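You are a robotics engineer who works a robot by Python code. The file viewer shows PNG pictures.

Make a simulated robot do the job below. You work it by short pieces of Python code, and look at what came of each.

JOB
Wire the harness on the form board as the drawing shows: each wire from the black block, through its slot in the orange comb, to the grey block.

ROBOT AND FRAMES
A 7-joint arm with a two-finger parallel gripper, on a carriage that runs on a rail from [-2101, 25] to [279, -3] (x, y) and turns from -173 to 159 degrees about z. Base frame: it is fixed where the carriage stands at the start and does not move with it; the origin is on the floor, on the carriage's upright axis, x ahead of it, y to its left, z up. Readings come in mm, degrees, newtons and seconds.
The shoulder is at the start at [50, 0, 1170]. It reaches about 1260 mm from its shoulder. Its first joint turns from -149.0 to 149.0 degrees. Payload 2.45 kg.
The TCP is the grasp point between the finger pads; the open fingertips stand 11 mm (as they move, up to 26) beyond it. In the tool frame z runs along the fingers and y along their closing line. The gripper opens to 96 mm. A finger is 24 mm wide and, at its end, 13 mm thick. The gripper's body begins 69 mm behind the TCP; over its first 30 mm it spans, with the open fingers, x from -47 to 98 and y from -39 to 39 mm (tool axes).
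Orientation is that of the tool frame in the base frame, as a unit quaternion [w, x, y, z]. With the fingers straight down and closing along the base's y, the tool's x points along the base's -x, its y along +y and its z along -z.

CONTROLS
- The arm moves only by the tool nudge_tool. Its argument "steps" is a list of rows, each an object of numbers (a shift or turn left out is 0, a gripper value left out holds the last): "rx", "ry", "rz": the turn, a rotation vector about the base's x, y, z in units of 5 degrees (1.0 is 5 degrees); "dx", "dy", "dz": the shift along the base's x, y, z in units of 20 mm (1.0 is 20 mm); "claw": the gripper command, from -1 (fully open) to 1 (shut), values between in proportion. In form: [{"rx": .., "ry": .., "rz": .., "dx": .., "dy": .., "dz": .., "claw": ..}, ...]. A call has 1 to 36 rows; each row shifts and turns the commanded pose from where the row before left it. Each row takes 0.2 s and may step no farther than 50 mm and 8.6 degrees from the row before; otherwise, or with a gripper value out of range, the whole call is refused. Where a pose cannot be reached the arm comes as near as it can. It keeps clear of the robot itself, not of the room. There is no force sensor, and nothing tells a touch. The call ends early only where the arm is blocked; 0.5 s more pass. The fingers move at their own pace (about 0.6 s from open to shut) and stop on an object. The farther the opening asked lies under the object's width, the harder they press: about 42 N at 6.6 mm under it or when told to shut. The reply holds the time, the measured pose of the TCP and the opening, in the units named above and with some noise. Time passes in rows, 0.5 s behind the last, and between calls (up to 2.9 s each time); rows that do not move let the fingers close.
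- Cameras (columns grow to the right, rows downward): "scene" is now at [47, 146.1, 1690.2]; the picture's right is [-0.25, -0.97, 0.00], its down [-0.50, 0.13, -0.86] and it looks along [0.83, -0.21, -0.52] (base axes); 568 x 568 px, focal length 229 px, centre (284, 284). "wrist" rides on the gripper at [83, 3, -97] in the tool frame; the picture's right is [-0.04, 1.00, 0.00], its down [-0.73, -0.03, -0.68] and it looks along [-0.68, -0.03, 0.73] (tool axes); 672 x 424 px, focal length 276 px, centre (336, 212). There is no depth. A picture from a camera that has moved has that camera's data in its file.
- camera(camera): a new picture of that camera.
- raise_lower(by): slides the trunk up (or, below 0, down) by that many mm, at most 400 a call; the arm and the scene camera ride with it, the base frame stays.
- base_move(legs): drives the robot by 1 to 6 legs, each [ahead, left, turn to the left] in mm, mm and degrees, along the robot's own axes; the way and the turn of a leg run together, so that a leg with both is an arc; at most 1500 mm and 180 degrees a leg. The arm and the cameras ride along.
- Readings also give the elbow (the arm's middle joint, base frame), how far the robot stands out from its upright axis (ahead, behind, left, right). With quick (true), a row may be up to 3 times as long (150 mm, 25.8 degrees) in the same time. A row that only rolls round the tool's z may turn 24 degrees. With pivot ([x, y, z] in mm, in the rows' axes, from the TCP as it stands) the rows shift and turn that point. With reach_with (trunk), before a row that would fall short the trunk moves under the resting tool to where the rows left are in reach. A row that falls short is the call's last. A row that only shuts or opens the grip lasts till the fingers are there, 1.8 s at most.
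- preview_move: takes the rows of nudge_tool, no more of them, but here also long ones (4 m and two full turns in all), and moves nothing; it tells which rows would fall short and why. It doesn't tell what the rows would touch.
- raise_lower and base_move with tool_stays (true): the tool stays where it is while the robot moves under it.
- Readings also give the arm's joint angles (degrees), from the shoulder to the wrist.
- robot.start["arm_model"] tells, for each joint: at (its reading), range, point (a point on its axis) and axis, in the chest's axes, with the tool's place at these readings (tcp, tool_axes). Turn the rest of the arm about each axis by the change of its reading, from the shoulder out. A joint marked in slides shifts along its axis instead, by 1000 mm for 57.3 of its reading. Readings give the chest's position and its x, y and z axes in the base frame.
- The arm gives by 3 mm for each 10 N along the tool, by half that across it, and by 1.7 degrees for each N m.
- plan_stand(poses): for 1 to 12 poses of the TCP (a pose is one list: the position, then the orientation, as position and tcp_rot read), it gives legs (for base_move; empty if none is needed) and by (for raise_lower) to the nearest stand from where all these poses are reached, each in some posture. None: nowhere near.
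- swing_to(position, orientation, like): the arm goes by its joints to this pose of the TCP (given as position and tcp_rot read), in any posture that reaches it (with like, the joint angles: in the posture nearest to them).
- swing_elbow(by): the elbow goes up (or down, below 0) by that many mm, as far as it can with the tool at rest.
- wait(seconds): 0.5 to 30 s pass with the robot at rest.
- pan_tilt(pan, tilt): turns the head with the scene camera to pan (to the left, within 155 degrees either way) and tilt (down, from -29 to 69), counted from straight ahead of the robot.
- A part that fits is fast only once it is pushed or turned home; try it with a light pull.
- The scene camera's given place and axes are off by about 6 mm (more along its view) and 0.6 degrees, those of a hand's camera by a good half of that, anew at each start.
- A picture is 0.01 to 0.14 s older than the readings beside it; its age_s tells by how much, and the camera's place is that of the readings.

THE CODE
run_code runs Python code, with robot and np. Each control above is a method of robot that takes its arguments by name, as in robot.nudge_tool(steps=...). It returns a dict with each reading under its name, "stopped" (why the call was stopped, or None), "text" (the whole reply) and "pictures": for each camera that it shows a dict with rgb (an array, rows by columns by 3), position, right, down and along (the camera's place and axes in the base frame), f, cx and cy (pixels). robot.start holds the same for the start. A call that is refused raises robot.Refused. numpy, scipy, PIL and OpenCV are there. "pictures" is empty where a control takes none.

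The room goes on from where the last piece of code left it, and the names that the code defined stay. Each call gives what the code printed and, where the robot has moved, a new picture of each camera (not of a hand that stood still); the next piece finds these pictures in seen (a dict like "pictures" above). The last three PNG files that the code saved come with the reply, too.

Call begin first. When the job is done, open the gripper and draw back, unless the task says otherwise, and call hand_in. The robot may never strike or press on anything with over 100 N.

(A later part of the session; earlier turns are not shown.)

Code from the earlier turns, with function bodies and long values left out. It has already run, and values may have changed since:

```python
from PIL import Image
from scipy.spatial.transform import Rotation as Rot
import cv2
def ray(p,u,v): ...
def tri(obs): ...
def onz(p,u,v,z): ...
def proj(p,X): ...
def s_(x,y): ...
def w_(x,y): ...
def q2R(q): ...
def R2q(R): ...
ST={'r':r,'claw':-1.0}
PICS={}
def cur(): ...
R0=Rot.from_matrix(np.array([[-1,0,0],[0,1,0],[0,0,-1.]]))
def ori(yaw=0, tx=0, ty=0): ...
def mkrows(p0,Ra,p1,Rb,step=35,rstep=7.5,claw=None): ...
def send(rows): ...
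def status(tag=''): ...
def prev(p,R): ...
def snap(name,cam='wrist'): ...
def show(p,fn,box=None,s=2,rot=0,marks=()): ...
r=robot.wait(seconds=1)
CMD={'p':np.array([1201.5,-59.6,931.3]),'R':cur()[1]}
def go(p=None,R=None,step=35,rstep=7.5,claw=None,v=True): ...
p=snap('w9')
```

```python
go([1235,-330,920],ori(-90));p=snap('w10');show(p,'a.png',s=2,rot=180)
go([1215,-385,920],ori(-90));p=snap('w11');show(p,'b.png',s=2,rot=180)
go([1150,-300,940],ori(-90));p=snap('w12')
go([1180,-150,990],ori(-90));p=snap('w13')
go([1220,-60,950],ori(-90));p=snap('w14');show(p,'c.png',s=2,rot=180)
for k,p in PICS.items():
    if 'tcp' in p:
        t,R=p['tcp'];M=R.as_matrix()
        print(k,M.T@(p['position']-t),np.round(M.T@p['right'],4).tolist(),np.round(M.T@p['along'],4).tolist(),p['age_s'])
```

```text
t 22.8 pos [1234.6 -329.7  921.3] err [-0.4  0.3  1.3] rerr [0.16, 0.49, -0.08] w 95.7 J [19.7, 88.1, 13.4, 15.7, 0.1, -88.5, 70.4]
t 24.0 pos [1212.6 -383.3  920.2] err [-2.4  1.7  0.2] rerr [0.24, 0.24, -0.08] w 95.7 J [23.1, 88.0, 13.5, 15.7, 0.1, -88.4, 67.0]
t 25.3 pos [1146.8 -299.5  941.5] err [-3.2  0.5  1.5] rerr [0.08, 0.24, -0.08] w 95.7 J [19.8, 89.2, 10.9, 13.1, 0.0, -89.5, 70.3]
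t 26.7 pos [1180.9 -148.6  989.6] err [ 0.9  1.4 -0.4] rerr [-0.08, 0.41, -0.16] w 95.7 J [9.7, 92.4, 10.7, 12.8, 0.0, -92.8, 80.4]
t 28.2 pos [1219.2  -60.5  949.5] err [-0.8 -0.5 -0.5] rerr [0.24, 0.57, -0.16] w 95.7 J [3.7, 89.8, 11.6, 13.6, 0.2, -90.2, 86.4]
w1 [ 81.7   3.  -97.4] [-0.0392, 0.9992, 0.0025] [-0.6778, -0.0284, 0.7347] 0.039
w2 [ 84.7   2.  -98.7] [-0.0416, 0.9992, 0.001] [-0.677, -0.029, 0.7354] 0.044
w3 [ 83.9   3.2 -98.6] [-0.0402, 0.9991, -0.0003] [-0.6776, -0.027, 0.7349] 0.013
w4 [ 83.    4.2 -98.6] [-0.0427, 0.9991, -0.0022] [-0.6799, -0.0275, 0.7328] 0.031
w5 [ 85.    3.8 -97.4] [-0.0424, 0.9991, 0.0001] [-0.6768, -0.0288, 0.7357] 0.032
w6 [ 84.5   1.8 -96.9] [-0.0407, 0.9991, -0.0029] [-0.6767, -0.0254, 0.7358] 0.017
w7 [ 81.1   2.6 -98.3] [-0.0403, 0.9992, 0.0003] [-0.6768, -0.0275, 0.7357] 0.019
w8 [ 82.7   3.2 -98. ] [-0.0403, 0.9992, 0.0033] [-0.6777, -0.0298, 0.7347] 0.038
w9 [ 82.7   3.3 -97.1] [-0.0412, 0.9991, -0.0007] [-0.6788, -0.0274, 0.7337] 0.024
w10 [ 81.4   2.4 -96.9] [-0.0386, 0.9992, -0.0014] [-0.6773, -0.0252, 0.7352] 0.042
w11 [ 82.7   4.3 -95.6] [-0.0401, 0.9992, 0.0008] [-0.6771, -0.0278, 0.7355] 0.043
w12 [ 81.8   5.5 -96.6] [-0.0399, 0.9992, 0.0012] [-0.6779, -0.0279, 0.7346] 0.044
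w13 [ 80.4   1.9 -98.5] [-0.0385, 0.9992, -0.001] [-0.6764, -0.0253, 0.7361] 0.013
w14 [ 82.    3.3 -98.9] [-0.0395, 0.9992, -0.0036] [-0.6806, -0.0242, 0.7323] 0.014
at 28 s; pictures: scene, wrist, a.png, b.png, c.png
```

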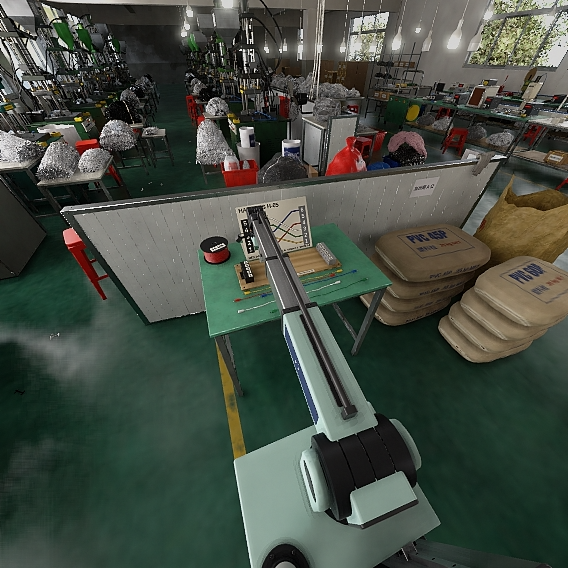

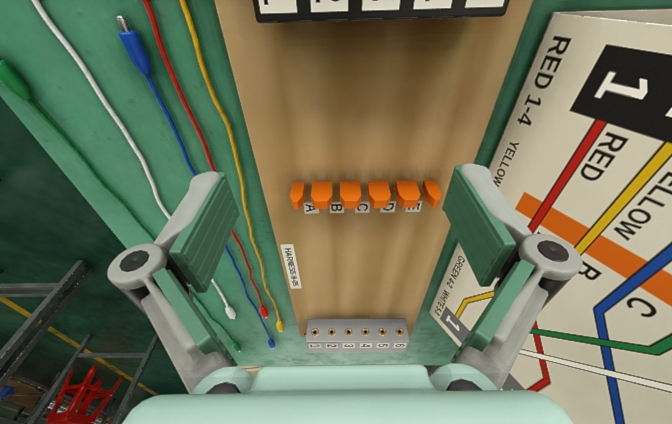

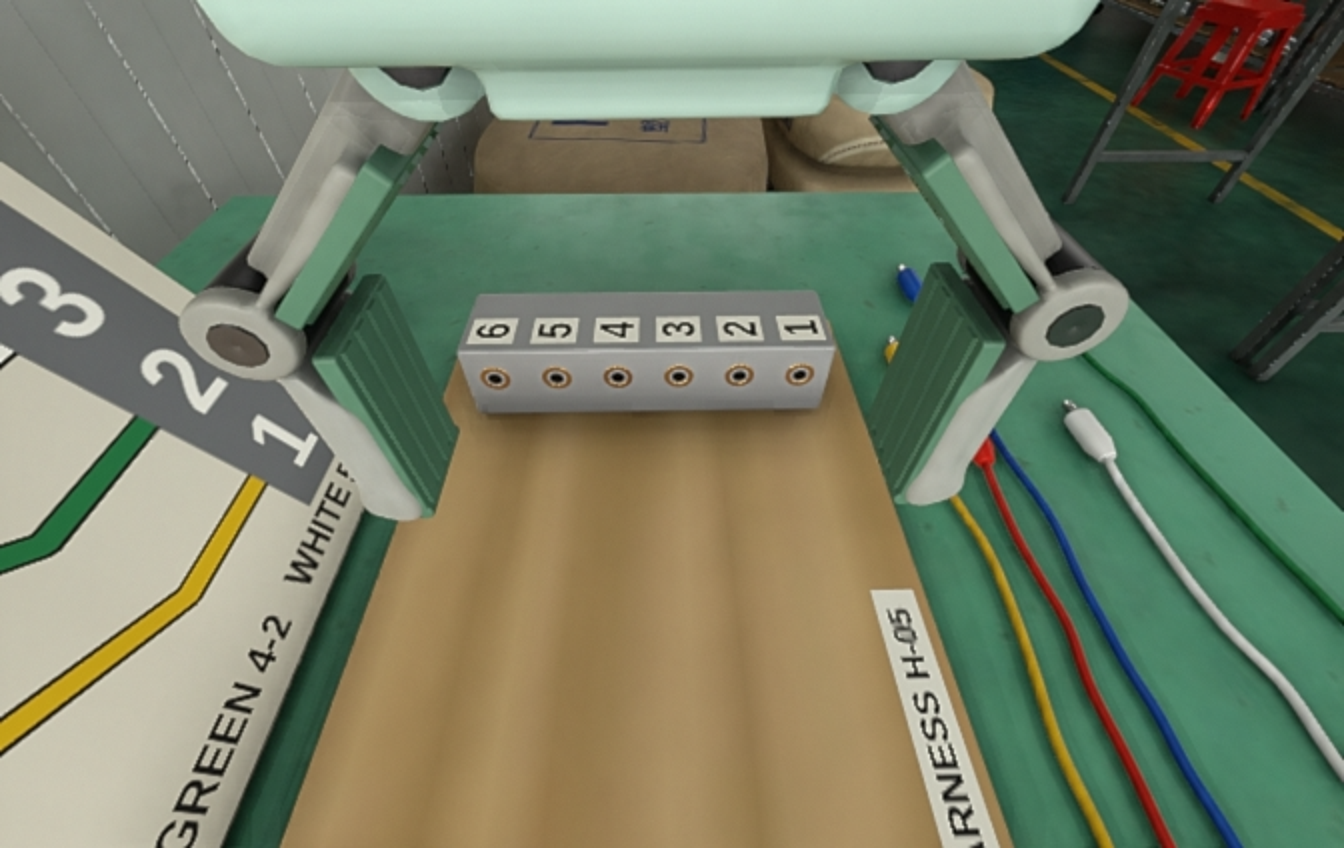

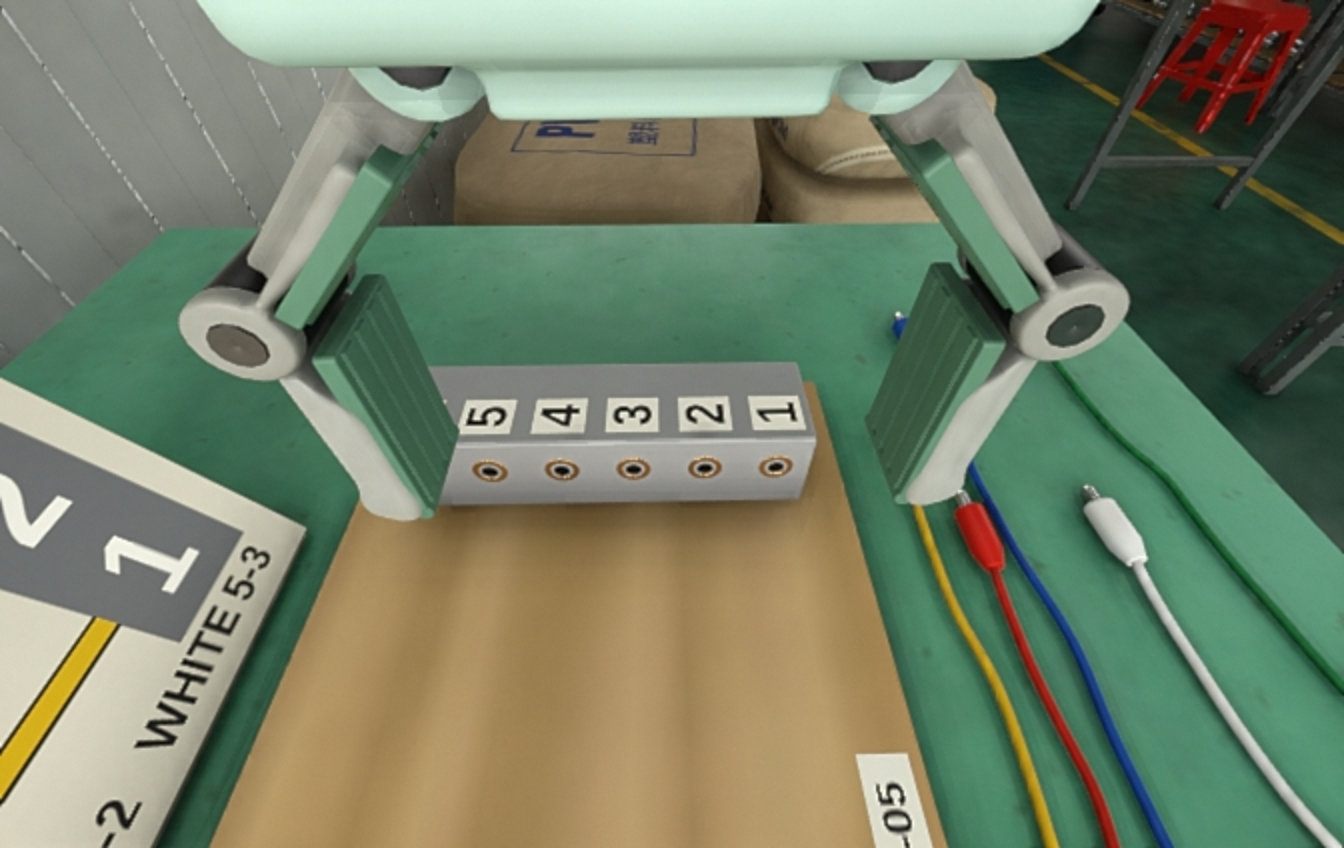

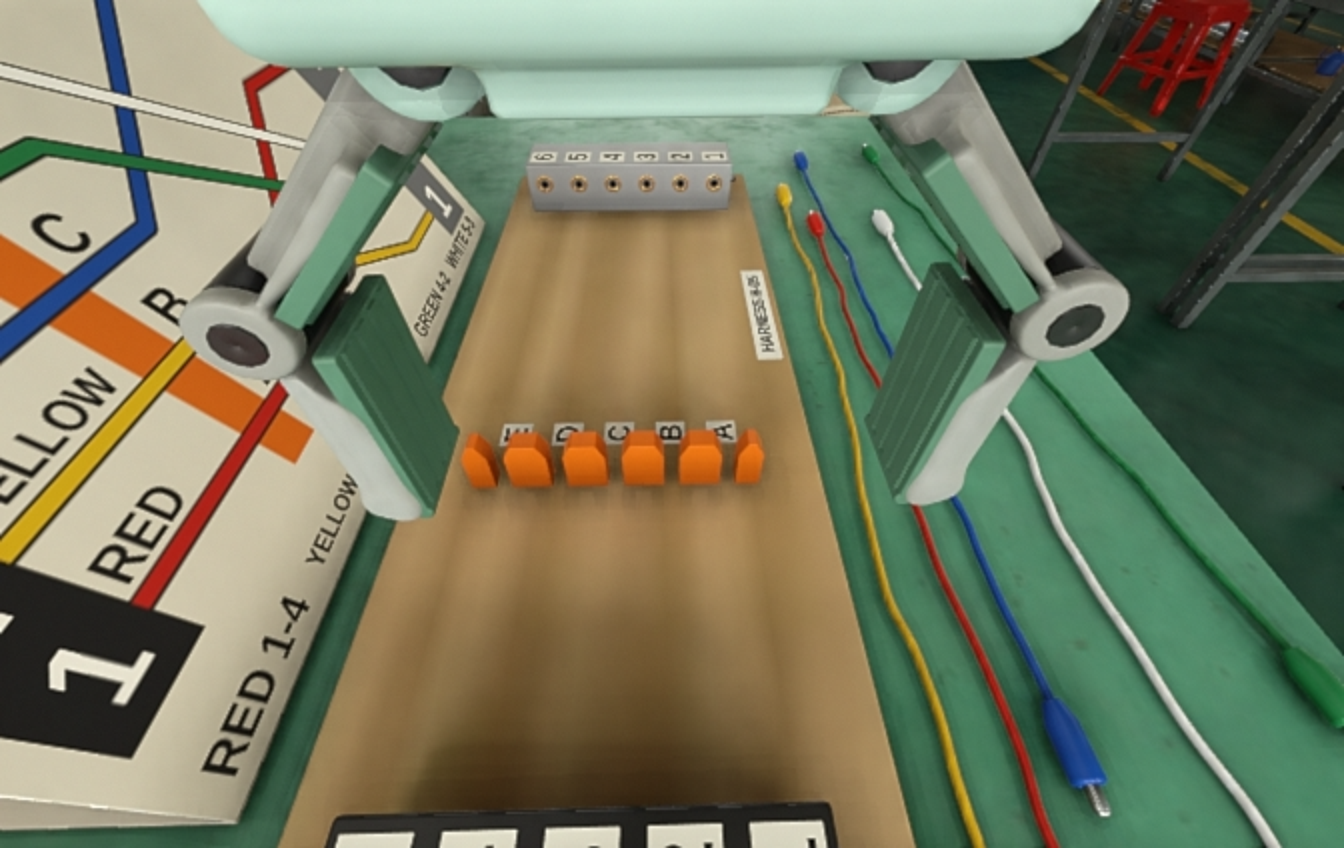

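```python
for i in range(4):
    p=robot.camera(camera='wrist')['pictures']['wrist'];print(p['position'],p['along'].round(4).tolist(),p['right'].round(4).tolist())
def rr(k,x,y): return (PICS[k],672-x/2,424-y/2)
b1=tri([rr('w2',640,415),rr('w3',633,500),rr('w4',566,393),rr('w5',603,241)]);print('b1',b1)
b4=tri([rr('w2',786,414),rr('w3',842,495),rr('w4',755,391),rr('w5',734,240)]);print('b4',b4)
b5=tri([rr('w2',834,413),rr('w4',817,390),rr('w5',777,240)]);print('b5',b5)
g1=tri([rr('w9',709,408),rr('w10',799,375),rr('w11',776,466),rr('w14',714,183)]);print('g1',g1)
g5=tri([rr('w9',518,411),rr('w10',557,378),rr('w11',490,471),rr('w14',579,184)]);print('g5',g5)
g6=tri([rr('w9',470,412),rr('w10',496,378),rr('w14',545,184)]);print('g6',g6)
LA=tri([rr('w1',610,581),rr('w2',633,783),rr('w5',585,486)]);print('A',LA)
LE=tri([rr('w1',617,473),rr('w2',920,778),rr('w5',829,482)]);print('E',LE)
lb1=tri([rr('w2',638,379),rr('w3',631,448),rr('w4',563,345),rr('w5',602,207),rr('w1',362,561)]);print('lb1',lb1)
lb5=tri([rr('w2',835,376),rr('w4',818,342),rr('w5',777,205)]);print('lb5',lb5)
lg1=tri([rr('w9',709,372),rr('w10',801,328),rr('w11',776,413),rr('w1',957,567)]);print('lg1',lg1)
lg6=tri([rr('w9',469,375),rr('w10',493,331),rr('w14',543,157)]);print('lg6',lg6)
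```

```text
[1223.7   21.1 1048.7] [-0.0334, -0.6774, -0.7349] [0.9991, -0.0423, -0.0065]
[1223.7   21.1 1048.7] [-0.0334, -0.6774, -0.7349] [0.9991, -0.0423, -0.0065]
[1223.7   21.1 1048.7] [-0.0334, -0.6774, -0.7349] [0.9991, -0.0423, -0.0065]
[1223.7   21.1 1048.7] [-0.0334, -0.6774, -0.7349] [0.9991, -0.0423, -0.0065]
b1 (array([1187.4,  -15.6,  847.4]), [1.4, 0.7, 0.9, 0.3])
b4 (array([1271.7,  -16.5,  846.6]), [1.6, 0.6, 0.8, 0.3])
b5 (array([1299.6,  -17.6,  847.1]), [1.2, 1.0, 0.6])
g1 (array([1170.4, -431. ,  849.3]), [0.1, 1.4, 1.1, 1.8])
g5 (array([1280. , -431.3,  850.5]), [0.4, 0.8, 0.5, 0.8])
g6 (array([1307.6, -432.5,  850.3]), [0.4, 0.5, 0.6])
A (array([1184.3, -186.9,  816.3]), [3.4, 3.8, 1.1])
E (array([1299.7, -189.2,  816. ]), [3.1, 3.9, 1.0])
lb1 (array([1186.6,    3.9,  859. ]), [2.1, 1.5, 1.2, 1.0, 1.9])
lb5 (array([1299.2,   -5.3,  864.5]), [1.2, 0.9, 0.7])
lg1 (array([1167.1, -458. ,  853.4]), [1.1, 2.0, 2.8, 1.3])
lg6 (array([1307.8, -446.9,  865.6]), [0.4, 0.4, 0.0])
at 28 s; pictures: none, as the robot has not moved
```

```python
from scipy.optimize import least_squares
from scipy.ndimage import map_coordinates, gaussian_filter
HE=np.zeros(6)  # correction in camera frame: shift (mm), rotvec (deg)
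def corr(p,he=None):
    he=HE if he is None else he
    M=np.array([p['right'],p['down'],p['along']]).T
    U,_,Vt=np.linalg.svd(M);M=U@Vt
    q=dict(p);q['position']=np.array(p['position'])+M@he[:3]
    M2=M@Rot.from_rotvec(he[3:6],degrees=True).as_matrix()
    q['right'],q['down'],q['along']=M2.T
    return q
def projN(p,X):
    d=X-p['position'];z=d@p['along']
    return np.stack([p['cx']+p['f']*(d@p['right'])/z,p['cy']+p['f']*(d@p['down'])/z],-1)
def gray(p): return p['rgb'].astype(np.float32).mean(2)
def patch(q,X,a,b,half,res=0.25,img=None):
    g=np.arange(-half,half+1e-6,res);A,B=np.meshgrid(g,g)
    P=X+A[...,None]*a+B[...,None]*b
    uv=projN(q,P)
    img=gray(q) if img is None else img
    return map_coordinates(img,[uv[...,1]-0.5,uv[...,0]-0.5],order=1,cval=0).astype(np.float32),uv
gm=np.zeros((424,672),np.uint8)
cv2.fillPoly(gm,[np.array([[190,168],[225,165],[245,212],[215,295],[240,360],[430,358],[475,290],[440,208],[455,158],[492,160],[530,228],[585,240],[585,275],[535,385],[580,424],[115,424],[170,390],[103,275],[105,245],[155,235]])],1)
ex,ey,ez=np.eye(3)
F={}
for i,n in enumerate('ABCDE'): F['L'+n]=dict(X=LA[0]+(LE[0]-LA[0])*i/4+[0,0,4],a=ex,b=ey,h=11,n=ez)
for i in range(5):
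    F['b%d'%(i+1)]=dict(X=b1[0]+(b5[0]-b1[0])*i/4,a=ex,b=ez,h=9,n=-ey)
    F['lb%d'%(i+1)]=dict(X=np.array([1187+28*i,-3.-0.4*i,863]),a=ex,b=ey,h=12,n=ez)
for i in range(6):
    F['g%d'%(i+1)]=dict(X=g1[0]+(g6[0]-g1[0])*i/5,a=ex,b=ez,h=9,n=ey)
    F['lg%d'%(i+1)]=dict(X=np.array([1169+27.7*i,-445.-0.4*i,865]),a=ex,b=ey,h=12,n=ez)
h1=tri([rr('w9',766,600),rr('w10',897,622),rr('w11',890,803)]);print(h1)
h2=tri([rr('w9',795,780),rr('w5',472,652)]);print(h2)
F['H1']=dict(X=h1[0],a=ex,b=ey,h=13,n=ez);F['H2']=dict(X=h2[0],a=ex,b=ey,h=13,n=ez)
keys=['w%d'%i for i in range(1,15)]
def match(keys,srch=7):
    obs=[]
    for n,f in F.items():
        c=[]
        for k in keys:
            q=corr(PICS[k]);d=q['position']-f['X'];dist=np.linalg.norm(d);cs=d@f['n']/dist
            if cs<0.3 or -(d@q['along'])<30: continue
            _,uv=patch(q,f['X'],f['a'],f['b'],f['h']+1,2)
            if uv[...,0].min()<2 or uv[...,0].max()>669 or uv[...,1].min()<2 or uv[...,1].max()>421: continue
            if gm[uv[...,1].astype(int),uv[...,0].astype(int)].any(): continue
            c.append((cs/dist**2,k,q))
        c.sort(key=lambda t:-t[0])
        if len(c)<2: continue
        if 'ref' not in f:
            f['ref']=c[0][1];f['ruv']=proj(c[0][2],f['X'])
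        q=corr(PICS[f['ref']]);o,d=ray(q,*f['ruv']);Xr=o+d*((f['X']-o)@f['n'])/(d@f['n'])
        T,_=patch(q,Xr,f['a'],f['b'],f['h']);T=gaussian_filter(T,2.5)
        for _,k,q in c:
            I,_=patch(q,f['X'],f['a'],f['b'],f['h']+srch);I=gaussian_filter(I,2.5)
            m=cv2.matchTemplate(I,T,cv2.TM_CCOEFF_NORMED);_,mx,_,loc=cv2.minMaxLoc(m)
            if mx<0.75 or min(loc)==0 or max(loc)==m.shape[0]-1: continue
            off=np.array(loc)*0.25-srch
            obs.append((n,k,proj(q,f['X']+off[0]*f['a']+off[1]*f['b']),mx))
    return obs
def ba(obs,keys,fit_f=False):
    global HE
    names=sorted({o[0] for o in obs});ix={n:i for i,n in enumerate(names)}
    def res(x):
        he=x[:6];P=x[6:].reshape(-1,3);Q={k:corr(PICS[k],he) for k in keys}
        r=[proj(Q[k],P[ix[n]])-uv for n,k,uv,_ in obs]
        return np.concatenate([np.ravel(r),he[:3]/4*0.3,he[3:]/0.4*0.3,(x[6:]-x0[6:])/100])
    x0=np.concatenate([HE]+[F[n]['X'] for n in names])
    s=least_squares(res,x0,loss='soft_l1',f_scale=0.4)
    HE=s.x[:6].copy()
    for n in names:F[n]['X']=s.x[6:].reshape(-1,3)[ix[n]].copy()
    r=res(s.x)[:2*len(obs)].reshape(-1,2)
    C=np.linalg.inv(s.jac.T@s.jac)*0.3**2
    print('n',len(obs),'rms',np.sqrt((r**2).mean()).round(3),'med',np.median(abs(r)).round(3),'HE',HE.round(2).tolist(),'sd',np.sqrt(np.diag(C))[:6].round(2).tolist())
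    return r
for it in range(3):
    obs=match(keys);r_=ba(obs,keys)
for k in keys:
    m=[i for i,o in enumerate(obs) if o[1]==k]
    if m: print(k,len(m),r_[m].mean(0).round(2).tolist(),r_[m].std(0).round(2).tolist())
for n,f in F.items(): print(n,f['X'],sum(o[0]==n for o in obs))
```

```text
(array([1151.2, -325.9,  822.9]), [1.1, 1.6, 0.8])
(array([1143. , -254.9,  798.8]), [3.0, 3.0])
n 146 rms 0.514 med 0.204 HE [-4.71, 0.53, 8.6, 0.04, 0.6, 0.17] sd [0.33, 2.63, 2.86, 0.04, 0.04, 0.04]
n 182 rms 0.537 med 0.24 HE [-3.64, -0.18, 9.76, 0.08, 0.53, 0.03] sd [0.2, 2.62, 2.84, 0.03, 0.03, 0.04]
n 182 rms 0.54 med 0.242 HE [-3.69, -0.53, 10.22, 0.08, 0.53, 0.03] sd [0.21, 2.63, 2.86, 0.03, 0.03, 0.04]
w1 13 [-0.47, -0.24] [0.33, 0.09]
w2 14 [1.33, 0.72] [0.31, 0.4]
w3 7 [-0.13, -0.3] [0.1, 0.1]
w4 10 [-0.34, -0.74] [0.12, 0.12]
w5 16 [-0.21, 0.59] [0.24, 0.18]
w6 13 [-0.09, -0.02] [0.21, 0.2]
w7 23 [0.14, -0.14] [0.19, 0.15]
w8 14 [-0.18, 0.27] [0.13, 0.25]
w9 12 [-0.22, 0.01] [0.17, 0.1]
w10 13 [-0.31, -0.54] [0.29, 0.46]
w11 8 [0.36, 1.65] [0.26, 0.16]
w12 7 [0.09, 0.35] [0.09, 0.12]
w13 19 [0.45, -0.16] [0.39, 0.14]
w14 13 [0.05, -0.06] [0.28, 0.1]
LA [1185.  -181.4  815.8] 6
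LB [1213.4 -181.7  815.8] 7
LC [1242.  -182.2  815.9] 7
LD [1270.3 -182.7  816. ] 7
LE [1298.6 -183.2  816. ] 7
b1 [1189.4   -9.8  839.4] 6
lb1 [1189.     3.   855.1] 5
b2 [1217.6  -10.2  838.5] 5
lb2 [1217.     2.3  855. ] 5
b3 [1245.6  -10.6  838.3] 6
lb3 [1244.9    1.8  855.2] 6
b4 [1273.7  -10.6  837.6] 6
lb4 [1272.6   -0.   855.4] 5
b5 [1301.5  -11.9  838.3] 5
lb5 [1300.2   -0.2  855.7] 4
g1 [1168.6 -437.9  842.4] 8
lg1 [1166.6 -453.5  856.6] 8
g2 [1196.  -438.   842.7] 8
lg2 [1194.7 -453.7  856.6] 7
g3 [1223.6 -438.4  842.7] 8
lg3 [1222.8 -453.8  856.9] 8
g4 [1251.1 -438.4  843.1] 7
lg4 [1250.8 -454.1  857.2] 7
g5 [1279.  -439.5  840.6] 5
lg5 [1278.2 -452.   857.4] 5
g6 [1306.3 -439.1  841.2] 5
lg6 [1305.8 -452.4  857.5] 4
H1 [1149.9 -330.5  815.8] 8
H2 [1142.  -257.1  815.5] 7
at 28 s; pictures: none, as the robot has not moved
```

```python
for i in range(4):
    r=robot.wait(seconds=0.5);p=robot.camera(camera='wrist')['pictures']['wrist'];print(r['position'],r['tcp_rot'],p['position'],p['along'].round(4).tolist(),p['right'].round(4).tolist())
def settle(t=0.5):
    r=robot.wait(seconds=t);ST['r']=r;return r
go([1200,-230,960],ori(-90,25));settle();snap('w15')
go([1200,-330,930],ori(-90,35));settle();show(snap('w16'),'a.png',rot=180)
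go([1200,-300,950],ori(-90,-20));settle();snap('w17')
go([1200,-250,960],ori(-90,0,-25));settle();snap('w18')
go([1200,-220,980],ori(0,0,20));settle();show(snap('w19'),'b.png',rot=180)
go([1200,-220,960],ori(90,0,-25));settle();snap('w20')
go([1220,-140,930],ori(90,-35));settle();show(snap('w21'),'c.png',rot=180)
go([1220,-180,950],ori(90,20));settle();snap('w22')
go([1220,-200,950],ori(90));settle();snap('w23')
```

```text
[1219.2, -60.5, 949.5] [-0.003, 0.708, 0.706, 0.0] [1223.6   21.1 1048.8] [-0.033, -0.6771, -0.7352] [0.9991, -0.042, -0.0062]
[1219.2, -60.6, 949.5] [-0.004, 0.708, 0.706, -0.001] [1223.6   21.  1048.8] [-0.033, -0.6771, -0.7352] [0.9991, -0.042, -0.0063]
[1219.2, -60.6, 949.6] [-0.004, 0.708, 0.706, -0.001] [1223.6   21.  1048.8] [-0.033, -0.6771, -0.7352] [0.9991, -0.042, -0.0063]
[1219.2, -60.6, 949.6] [-0.004, 0.708, 0.706, -0.001] [1223.6   21.  1048.8] [-0.033, -0.6771, -0.7352] [0.9991, -0.042, -0.0063]
t 31.8 pos [1197.1 -231.4  958.7] err [-2.9 -1.4 -1.3] rerr [0.16, 0.16, 0.04] w 95.7 J [20.0, 89.1, 12.5, 14.5, 23.7, -97.7, 71.4]
t 33.4 pos [1197.1 -330.2  929. ] err [-2.9 -0.2 -1. ] rerr [0.31, -0.08, -0.02] w 95.7 J [27.3, 86.3, 14.1, 16.0, 31.7, -102.2, 65.1]
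t 36.9 pos [1198.5 -298.2  950.2] err [-1.5  1.8  0.2] rerr [0.05, -0.09, -0.07] w 95.7 J [14.2, 89.0, 11.8, 13.6, -19.4, -84.3, 77.1]
t 38.8 pos [1198.9 -250.   960.8] err [-1.1  0.   0.8] rerr [0.1, 0.25, -0.06] w 95.7 J [17.4, 89.1, 9.5, 11.3, 8.1, -65.4, 70.8]
t 42.6 pos [1198.8 -219.1  980. ] err [-1.2  0.9  0. ] rerr [-0.11, 0.28, 0.02] w 95.7 J [12.8, 90.8, 13.9, 15.6, -4.8, -110.5, -13.6]
t 46.5 pos [1197.6 -220.3  959.6] err [-2.4 -0.3 -0.4] rerr [-0.65, -0.34, -0.06] w 95.7 J [15.3, 89.0, 9.3, 10.8, 6.7, -64.6, -106.9]
t 48.7 pos [1218.7 -139.7  929.9] err [-1.3  0.3 -0.1] rerr [-0.15, -0.03, 0.18] w 95.7 J [0.7, 86.0, 11.7, 13.2, -35.2, -86.1, -88.4]
t 51.3 pos [1218.4 -179.9  950.7] err [-1.6  0.1  0.7] rerr [-0.38, 0.02, 0.33] w 95.7 J [15.6, 89.0, 12.7, 14.2, 19.0, -94.3, -105.2]
t 53.0 pos [1217.7 -199.6  950.4] err [-2.3  0.4  0.4] rerr [-0.16, 0.0, 0.08] w 95.7 J [12.3, 89.8, 12.4, 13.8, -0.2, -89.8, -102.5]
at 54 s; pictures: scene, wrist, a.png, b.png, c.png
```

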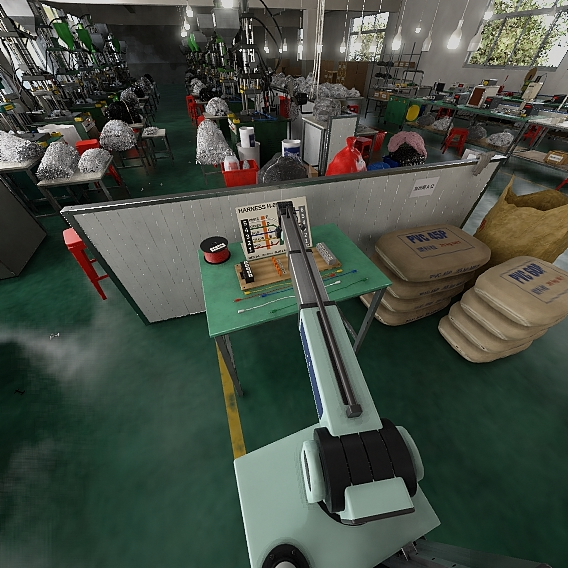

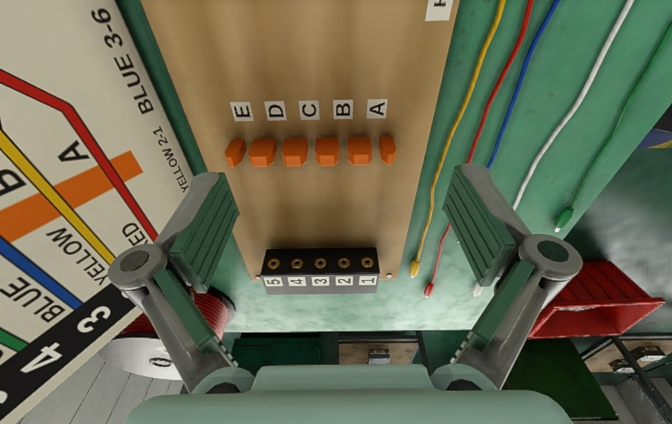

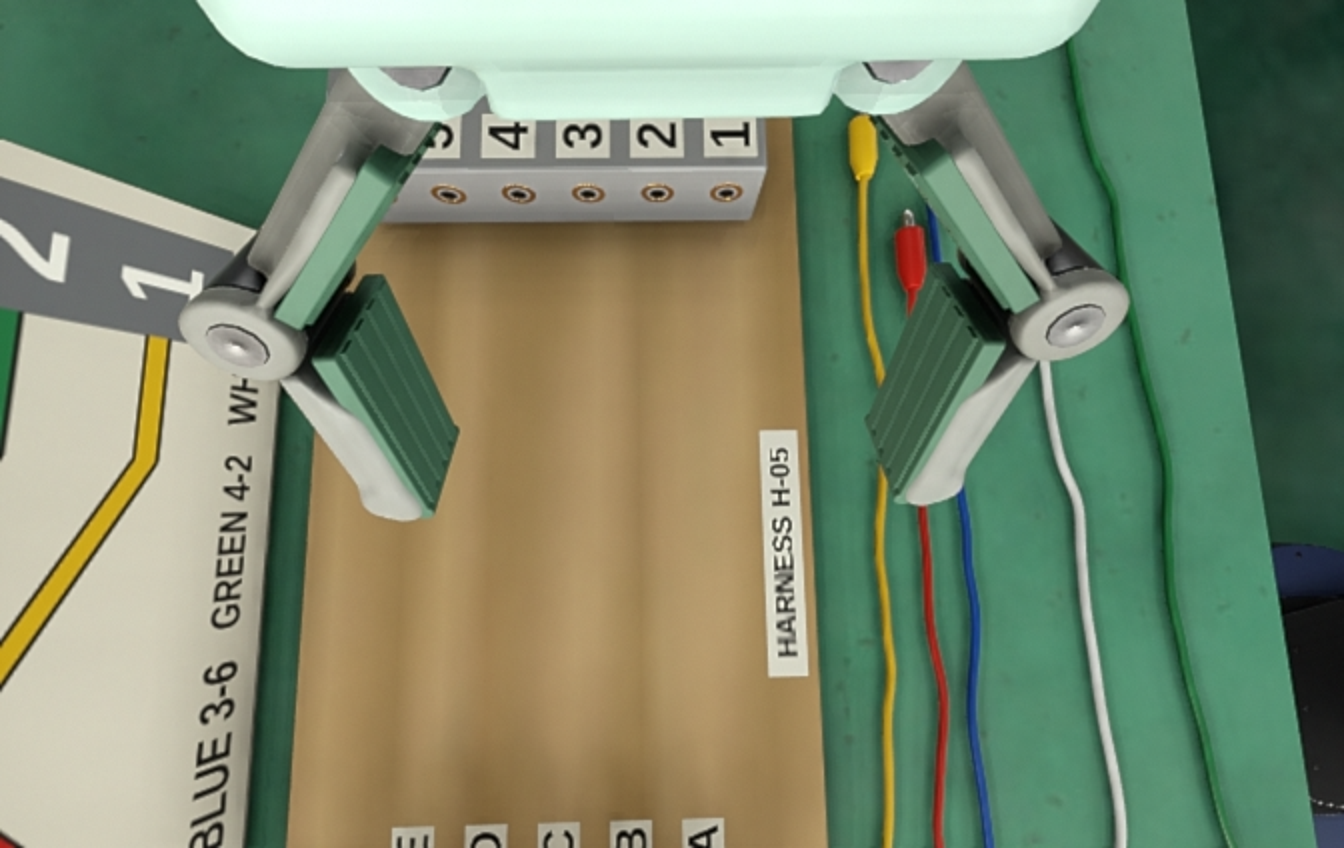

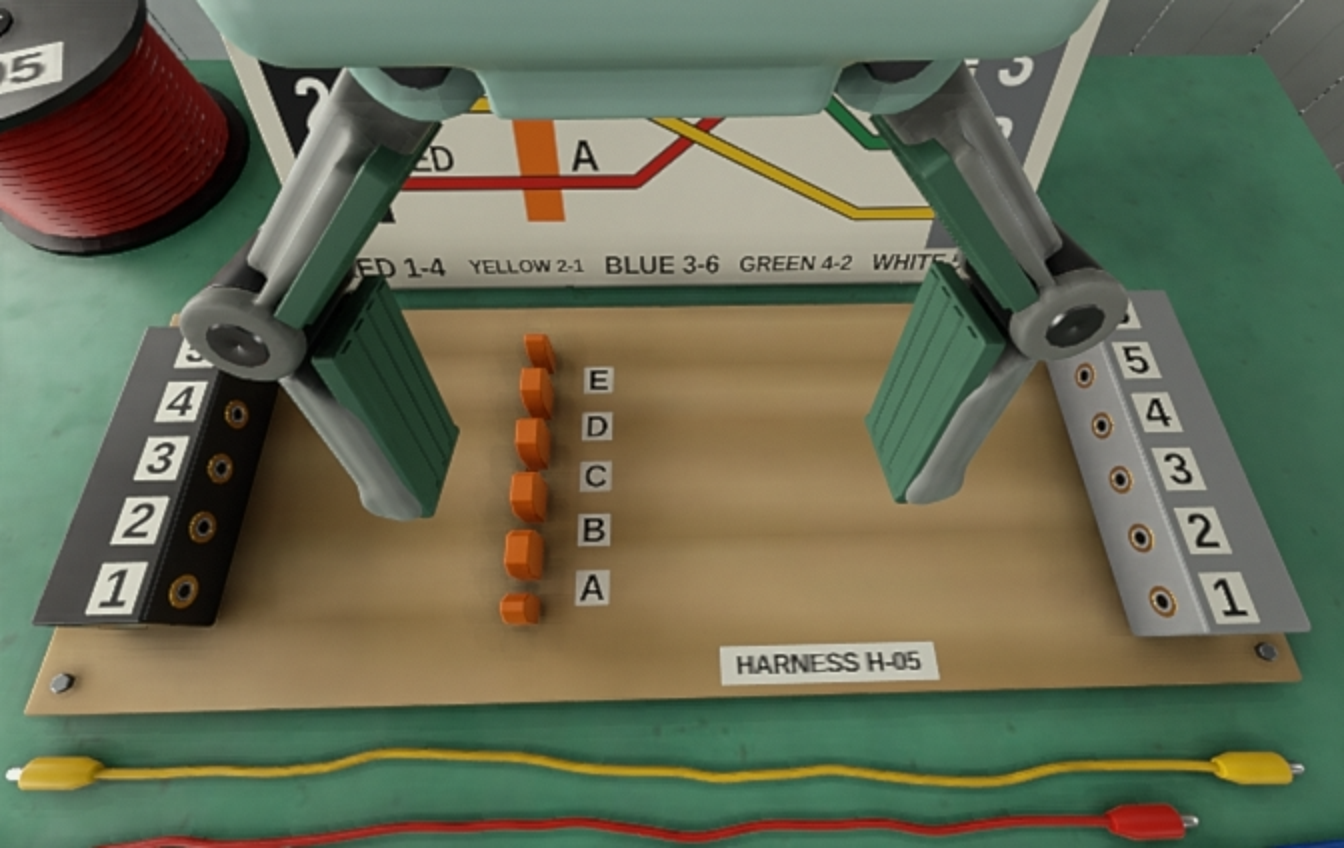

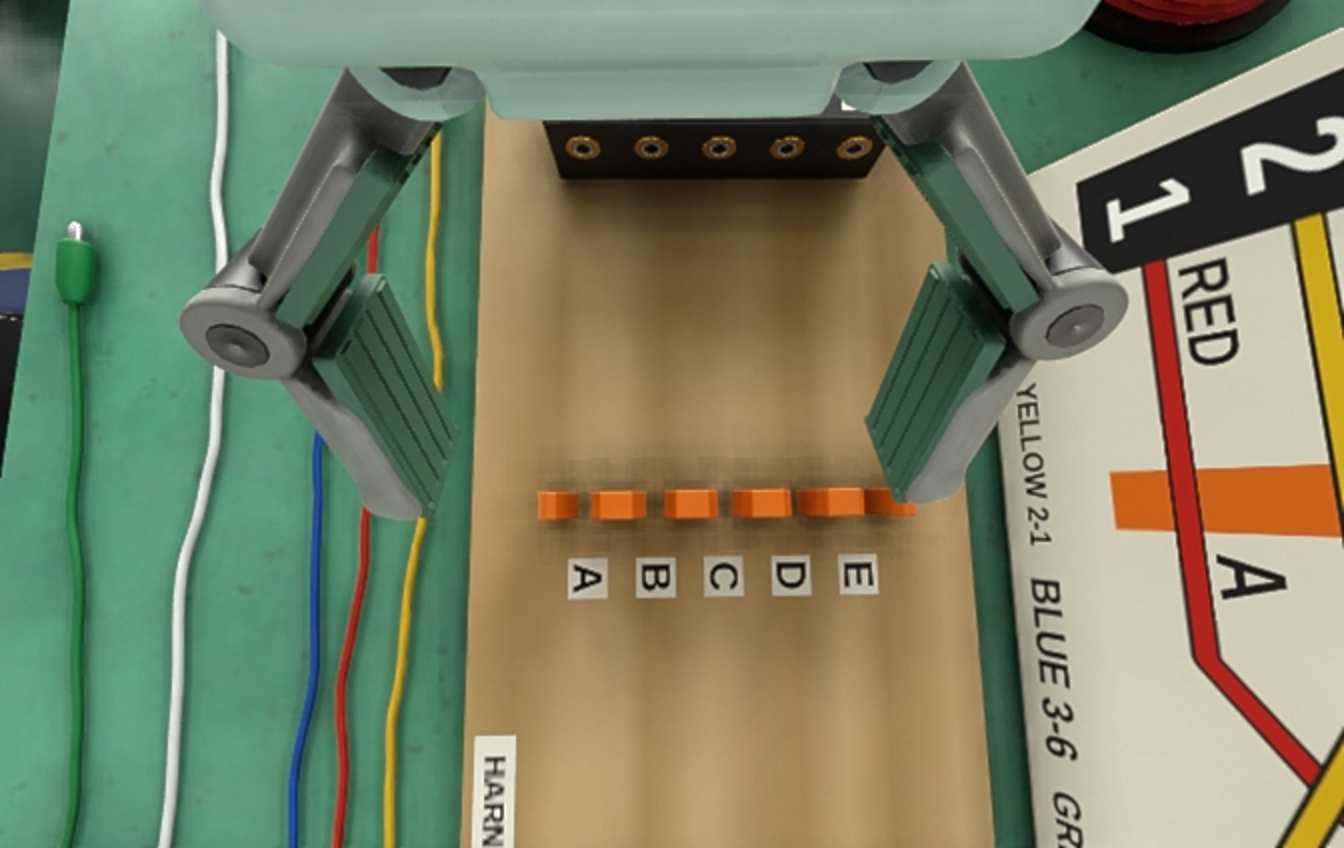

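```python
keys=['w%d'%i for i in range(1,24)]
DP={}
def corr(p,he=None,dp=None):
    he=HE if he is None else he
    M=np.array([p['right'],p['down'],p['along']]).T
    U,_,Vt=np.linalg.svd(M);M=U@Vt
    q=dict(p);q['position']=np.array(p['position'])+M@he[:3]
    M2=M@Rot.from_rotvec(he[3:6],degrees=True).as_matrix()
    if dp is None: dp=p.get('dp')
    if dp is not None:
        q['position']=q['position']+dp[:3];M2=Rot.from_rotvec(dp[3:],degrees=True).as_matrix()@M2
    q['right'],q['down'],q['along']=M2.T
    return q
def ba2(obs,keys,intr=False,sp=0.6,sr=0.08,upd=True):
    global HE
    names=sorted({o[0] for o in obs});ix={n:i for i,n in enumerate(names)};kx={k:i for i,k in enumerate(keys)}
    N=len(names);K=len(keys)
    oi=np.array([ix[o[0]] for o in obs]);ok=np.array([kx[o[1]] for o in obs]);ouv=np.array([o[2] for o in obs])
    Ms=np.array([np.array([PICS[k]['right'],PICS[k]['down'],PICS[k]['along']]).T for k in keys]);Ms=Rot.from_matrix(Ms).as_matrix()
    Ps=np.array([PICS[k]['position'] for k in keys])
    def res(x):
        he=x[:6];it=x[6:8];P=x[8:8+3*N].reshape(-1,3);D=x[8+3*N:].reshape(-1,6)
        pos=Ps+Ms@he[:3]+D[:,:3];M=Rot.from_rotvec(D[:,3:],degrees=True).as_matrix()@Ms@Rot.from_rotvec(he[3:],degrees=True).as_matrix()
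        c=np.einsum('nij,ni->nj',M[ok],P[oi]-pos[ok]);xy=c[:,:2]/c[:,2:]
        xy=xy*(1+it[1]*(xy**2).sum(1,keepdims=True))
        uv=xy*(275.6+it[0])+[336,212]
        r=(uv-ouv).ravel()/0.2
        r=np.sign(r)*np.sqrt(2*(np.sqrt(1+r*r)-1))
        return np.concatenate([r,he[:3]/5,he[3:]/0.5,it*([0.1,1] if intr else [1e3,1e5]),(D[:,:3]/sp).ravel(),(D[:,3:]/sr).ravel()])
    x0=np.concatenate([HE,[0,0]]+[F[n]['X'] for n in names]+[np.zeros(6*K)])
    s=least_squares(res,x0,x_scale='jac')
    C=np.linalg.inv(s.jac.T@s.jac)
    D=s.x[8+3*N:].reshape(-1,6)
    print('n',len(obs),'cost',round(s.cost,1),'med',(np.median(abs(s.fun[:2*len(obs)]))*0.2).round(3),'HE',s.x[:8].round(3).tolist(),'sd',np.sqrt(np.diag(C))[:8].round(3).tolist(),'Dsd',D.std(0).round(2).tolist())
    if upd:
        HE=s.x[:6].copy()
        for n in names:F[n]['X']=s.x[8:8+3*N].reshape(-1,3)[ix[n]].copy()
        for k in keys:PICS[k]['dp']=D[kx[k]].copy()
    return s
for it in range(3):
    obs=match(keys);s=ba2(obs,keys)
ba2(obs,keys,intr=True,upd=False)
for k in keys:
    p=PICS[k];t,R=p['tcp'];M=R.as_matrix()
    print(k,sum(o[1]==k for o in obs),p['dp'].round(2).tolist(),'tcp-implied',(t+M@[83,3,-97.5]-p['position']).round(1))
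for n,f in F.items(): print(n,f['X'],sum(o[0]==n for o in obs))
```

```text
n 293 cost 57.6 med 0.043 HE [-2.238, -1.442, 10.4, 0.124, 0.241, -0.007, 0.0, -0.0] sd [0.233, 0.408, 0.482, 0.045, 0.057, 0.074, 0.001, 0.0] Dsd [0.32, 0.43, 0.41, 0.04, 0.02, 0.04]
n 294 cost 34.7 med 0.016 HE [-2.291, -1.422, 10.459, 0.137, 0.256, -0.01, 0.0, -0.0] sd [0.231, 0.406, 0.481, 0.045, 0.057, 0.073, 0.001, 0.0] Dsd [0.3, 0.42, 0.38, 0.04, 0.02, 0.04]
n 294 cost 30.4 med 0.011 HE [-2.303, -1.38, 10.507, 0.15, 0.264, -0.016, 0.0, -0.0] sd [0.231, 0.406, 0.48, 0.045, 0.057, 0.073, 0.001, 0.0] Dsd [0.3, 0.41, 0.36, 0.04, 0.02, 0.04]
n 294 cost 30.1 med 0.012 HE [-2.324, -1.45, 10.296, 0.141, 0.266, -0.01, 0.325, 0.0] sd [0.235, 0.417, 0.624, 0.047, 0.057, 0.074, 0.538, 0.001] Dsd [0.29, 0.41, 0.35, 0.04, 0.02, 0.04]
w1 13 [-0.1, -0.03, -0.31, 0.03, 0.03, -0.04] tcp-implied [-1.3  0.   0.1]
w2 14 [-0.99, 0.78, 0.12, 0.06, 0.07, 0.07] tcp-implied [-1.   1.7 -1.2]
w3 7 [0.11, -0.26, -0.27, -0.03, -0.0, -0.01] tcp-implied [ 0.2  0.9 -1.1]
w4 10 [0.24, -0.41, -0.62, -0.05, -0.02, -0.01] tcp-implied [ 1.2 -0.  -1.1]
w5 16 [0.06, 0.22, 0.1, 0.03, -0.01, 0.0] tcp-implied [0.8 2.  0.1]
w6 13 [-0.07, -0.03, 0.19, -0.02, -0.01, 0.07] tcp-implied [0.2 1.9 0.6]
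w7 23 [-0.08, -0.02, -0.19, 0.03, 0.02, 0.01] tcp-implied [-1.9  0.4 -0.8]
w8 14 [0.04, -0.42, -0.24, 0.0, -0.0, -0.01] tcp-implied [-0.4  0.  -0.5]
w9 12 [-0.17, -0.26, -0.02, -0.01, 0.02, 0.01] tcp-implied [-0.3  0.3  0.4]
w10 13 [-0.01, 0.78, 0.06, 0.03, -0.01, -0.03] tcp-implied [0.6 1.6 0.6]
w11 9 [0.04, -0.88, 1.06, -0.09, 0.0, 0.0] tcp-implied [-1.3  0.3  1.9]
w12 7 [-0.43, -0.19, 0.15, -0.02, 0.03, -0.02] tcp-implied [-2.5  1.2  0.9]
w13 19 [0.4, 0.59, 0.0, 0.03, -0.03, 0.03] tcp-implied [ 1.1  2.6 -1. ]
w14 14 [0.33, 0.08, -0.43, 0.08, -0.03, 0.06] tcp-implied [-0.3  1.  -1.4]
w15 7 [-0.22, -0.63, -0.16, -0.05, 0.02, -0.01] tcp-implied [-1.7 -1.  -0.9]
w16 6 [0.15, 0.51, -0.28, 0.05, -0.0, 0.02] tcp-implied [-0.8  0.6 -1.2]
w17 11 [0.16, 0.12, 0.18, -0.01, 0.0, 0.03] tcp-implied [-0.6  2.2  0.2]
w18 13 [0.01, 0.37, 0.2, 0.0, 0.0, 0.02] tcp-implied [-0.6  1.   0.1]
w19 22 [-0.1, 0.21, 0.03, -0.0, -0.0, -0.07] tcp-implied [ 0.5  1.7 -0.1]
w20 16 [0.21, -0.03, 0.5, 0.05, -0.02, -0.03] tcp-implied [0.1 0.9 0.1]
w21 9 [-0.22, -0.18, -0.48, -0.02, 0.02, 0.03] tcp-implied [ 1.   1.2 -1.1]
w22 11 [0.48, -0.15, 0.5, 0.05, -0.02, -0.07] tcp-implied [0.7 0.1 0.4]
w23 15 [0.19, -0.17, -0.11, -0.01, -0.02, -0.04] tcp-implied [-0.1  1.3 -0.2]
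LA [1184.6 -180.7  813.3] 11
LB [1213.3 -181.2  813.3] 12
LC [1241.9 -181.7  813.3] 12
LD [1270.6 -182.2  813.3] 12
LE [1299.1 -182.7  813.3] 13
b1 [1189.1  -10.   837.6] 10
lb1 [1188.7    2.5  853.3] 9
b2 [1217.2  -10.6  836.9] 10
lb2 [1216.8    2.2  853.2] 9
b3 [1245.4  -10.7  836.6] 11
lb3 [1244.8    1.8  853.2] 10
b4 [1273.4  -11.3  836.4] 11
lb4 [1272.8    0.8  853. ] 8
b5 [1301.7  -11.5  836.1] 8
lb5 [1300.7    0.4  853. ] 7
g1 [1168.1 -439.8  839. ] 12
lg1 [1166.1 -455.7  853.2] 11
g2 [1196.  -440.2  839.1] 12
lg2 [1194.6 -456.   853.3] 11
g3 [1223.9 -440.6  839.1] 12
lg3 [1223.  -456.3  853.3] 11
g4 [1251.9 -441.   839.1] 11
lg4 [1251.6 -456.7  853.4] 10
g5 [1279.8 -441.7  836.6] 8
lg5 [1279.  -454.8  853.3] 7
g6 [1307.8 -441.6  837.1] 6
lg6 [1307.3 -455.1  853.4] 5
H1 [1149.3 -330.9  813. ] 12
H2 [1141.5 -257.   813.1] 13
at 54 s; pictures: none, as the robot has not moved
```

```python
# nominal camera-in-tool (mean of readings)
L=[];Ms=[]
for k in keys:
    p=PICS[k];t,R=p['tcp'];M=R.as_matrix();L.append(M.T@(p['position']-t));Ms.append(M.T@np.array([p['right'],p['down'],p['along']]).T)
CP=np.mean(L,0);CM=Rot.from_matrix(Ms).mean().as_matrix()
CT=corr(dict(position=CP,right=CM[:,0],down=CM[:,1],along=CM[:,2],f=275.6,cx=336.,cy=212.))
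print(CP,CT['position'],CT['along'].round(3).tolist())
def onplane(q,u,v,X0,n):
    o,d=ray(q,u,v);return o+d*((np.array(X0)-o)@n)/(d@n)
for nm,(x,y),yy in [('tipA far',(459,430),47.85),('tipA near',(434,514),47.85),('tipB far',(866,421),-47.85),('tipB near',(897,499),-47.85),('topA far',(384,277),47.85),('topA near',(330,360),47.85),('topB far',(933,266),-47.85),('topB near',(985,343),-47.85)]:
    print(nm,onplane(CT,672-x/2,424-y/2,[0,yy,0],ey))
def cpatch(q,X,a,b,ha,hb,res=0.125):
    A,B=np.meshgrid(np.arange(-ha,ha,res)+res/2,np.arange(-hb,hb,res)+res/2)
    uv=projN(q,X+A[...,None]*a+B[...,None]*b)
    return np.stack([map_coordinates(q['rgb'][...,c].astype(float),[uv[...,1]-0.5,uv[...,0]-0.5],order=3) for c in range(3)],-1).clip(0,255).astype(np.uint8)
UX=np.array([np.cos(np.radians(-0.9)),np.sin(np.radians(-0.9)),0]);UY=np.cross(ez,UX)
rows=[]
for n,ks in [('b3',['w3','w4','w5','w19','w21']),('g3',['w11','w10','w14','w19','w16'])]:
    X=F[n]['X'].copy();X[2]=837.3
    ims=[cpatch(corr(PICS[k]),X,UX,-ez,16,28) for k in ks]
    for im in ims: cv2.drawMarker(im,(128,224),(255,0,255),cv2.MARKER_CROSS,14,1)
    rows.append(np.hstack(ims))
Image.fromarray(np.vstack(rows)).save('a.png')
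```

```text
[ 82.9   3.3 -97.6] [ 76.9   0.7 -89. ] [-0.676, -0.023, 0.736]
tipA far [-11.5  47.9   7.2]
tipA near [11.8 47.9  7.3]
tipB far [ -9.6 -47.9   6.2]
tipB near [ 13.  -47.9   5.5]
topA far [ -8.6  47.9 -35.9]
topA near [ 14.7  47.9 -36.9]
topB far [ -6.8 -47.9 -36.6]
topB near [ 14.5 -47.9 -36.8]
at 54 s; pictures: a.png
```

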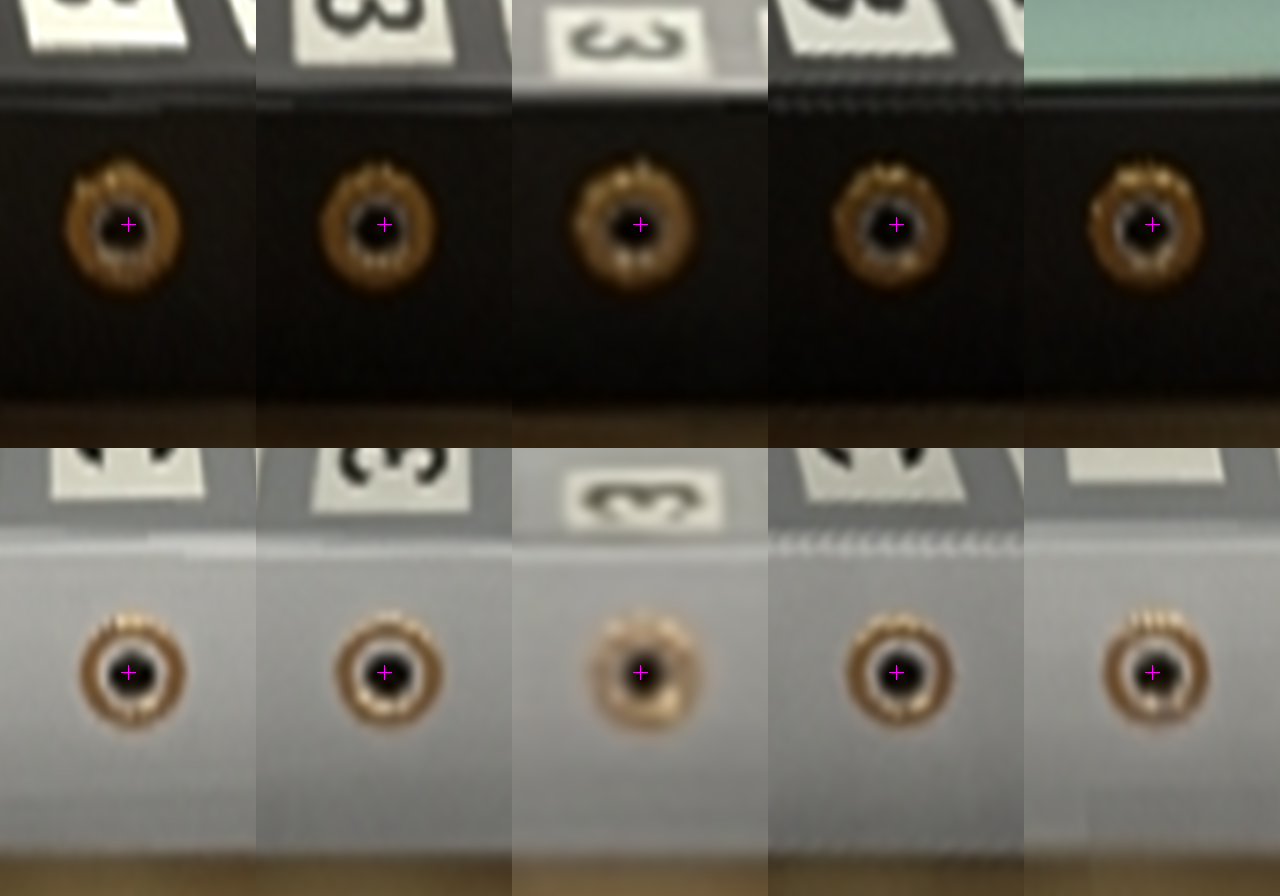

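```python
def claw(w): return float(np.clip(1-w/48.0,-1,1))
def grip(w,n=1):
    r=send([dict(claw=claw(w))]*n);print('grip',r['grip_width']);return r
go([1080,-20,930],ori(90));settle();show(snap('p1'),'a.png',rot=180)
go([1050,60,890],ori(90));settle();snap('p2')
go([1060,60,890],ori(90,-30));settle();show(snap('p3'),'b.png',rot=180)
ims=[]
for w in (30,16,0):
    grip(w);settle();p=snap('g%d'%w);ims.append(Image.fromarray(p['rgb']).crop((256,110,416,330)).resize((480,660),Image.BICUBIC))
Image.fromarray(np.hstack([np.array(i) for i in ims])).save('c.png')
```

```text
t 55.5 pos [1076.6  -20.4  928.6] err [-3.4 -0.4 -1.4] rerr [-0.32, -0.16, 0.08] w 95.7 J [1.2, 88.2, 7.8, 9.1, -0.3, -88.1, -91.3]
t 57.1 pos [1048.2   57.6  889.7] err [-1.8 -2.4 -0.3] rerr [-0.24, 0.08, 0.16] w 95.7 J [-4.9, 85.0, 7.1, 8.4, -0.3, -85.1, -85.2]
t 58.9 pos [1057.    59.2  891. ] err [-3.  -0.8  1. ] rerr [-0.25, -0.02, 0.26] w 95.7 J [-13.2, 83.0, 8.0, 9.2, -29.4, -90.4, -75.3]
grip 30.0
grip 15.9
grip 0.0
at 63 s; pictures: scene, wrist, a.png, b.png, c.png
```

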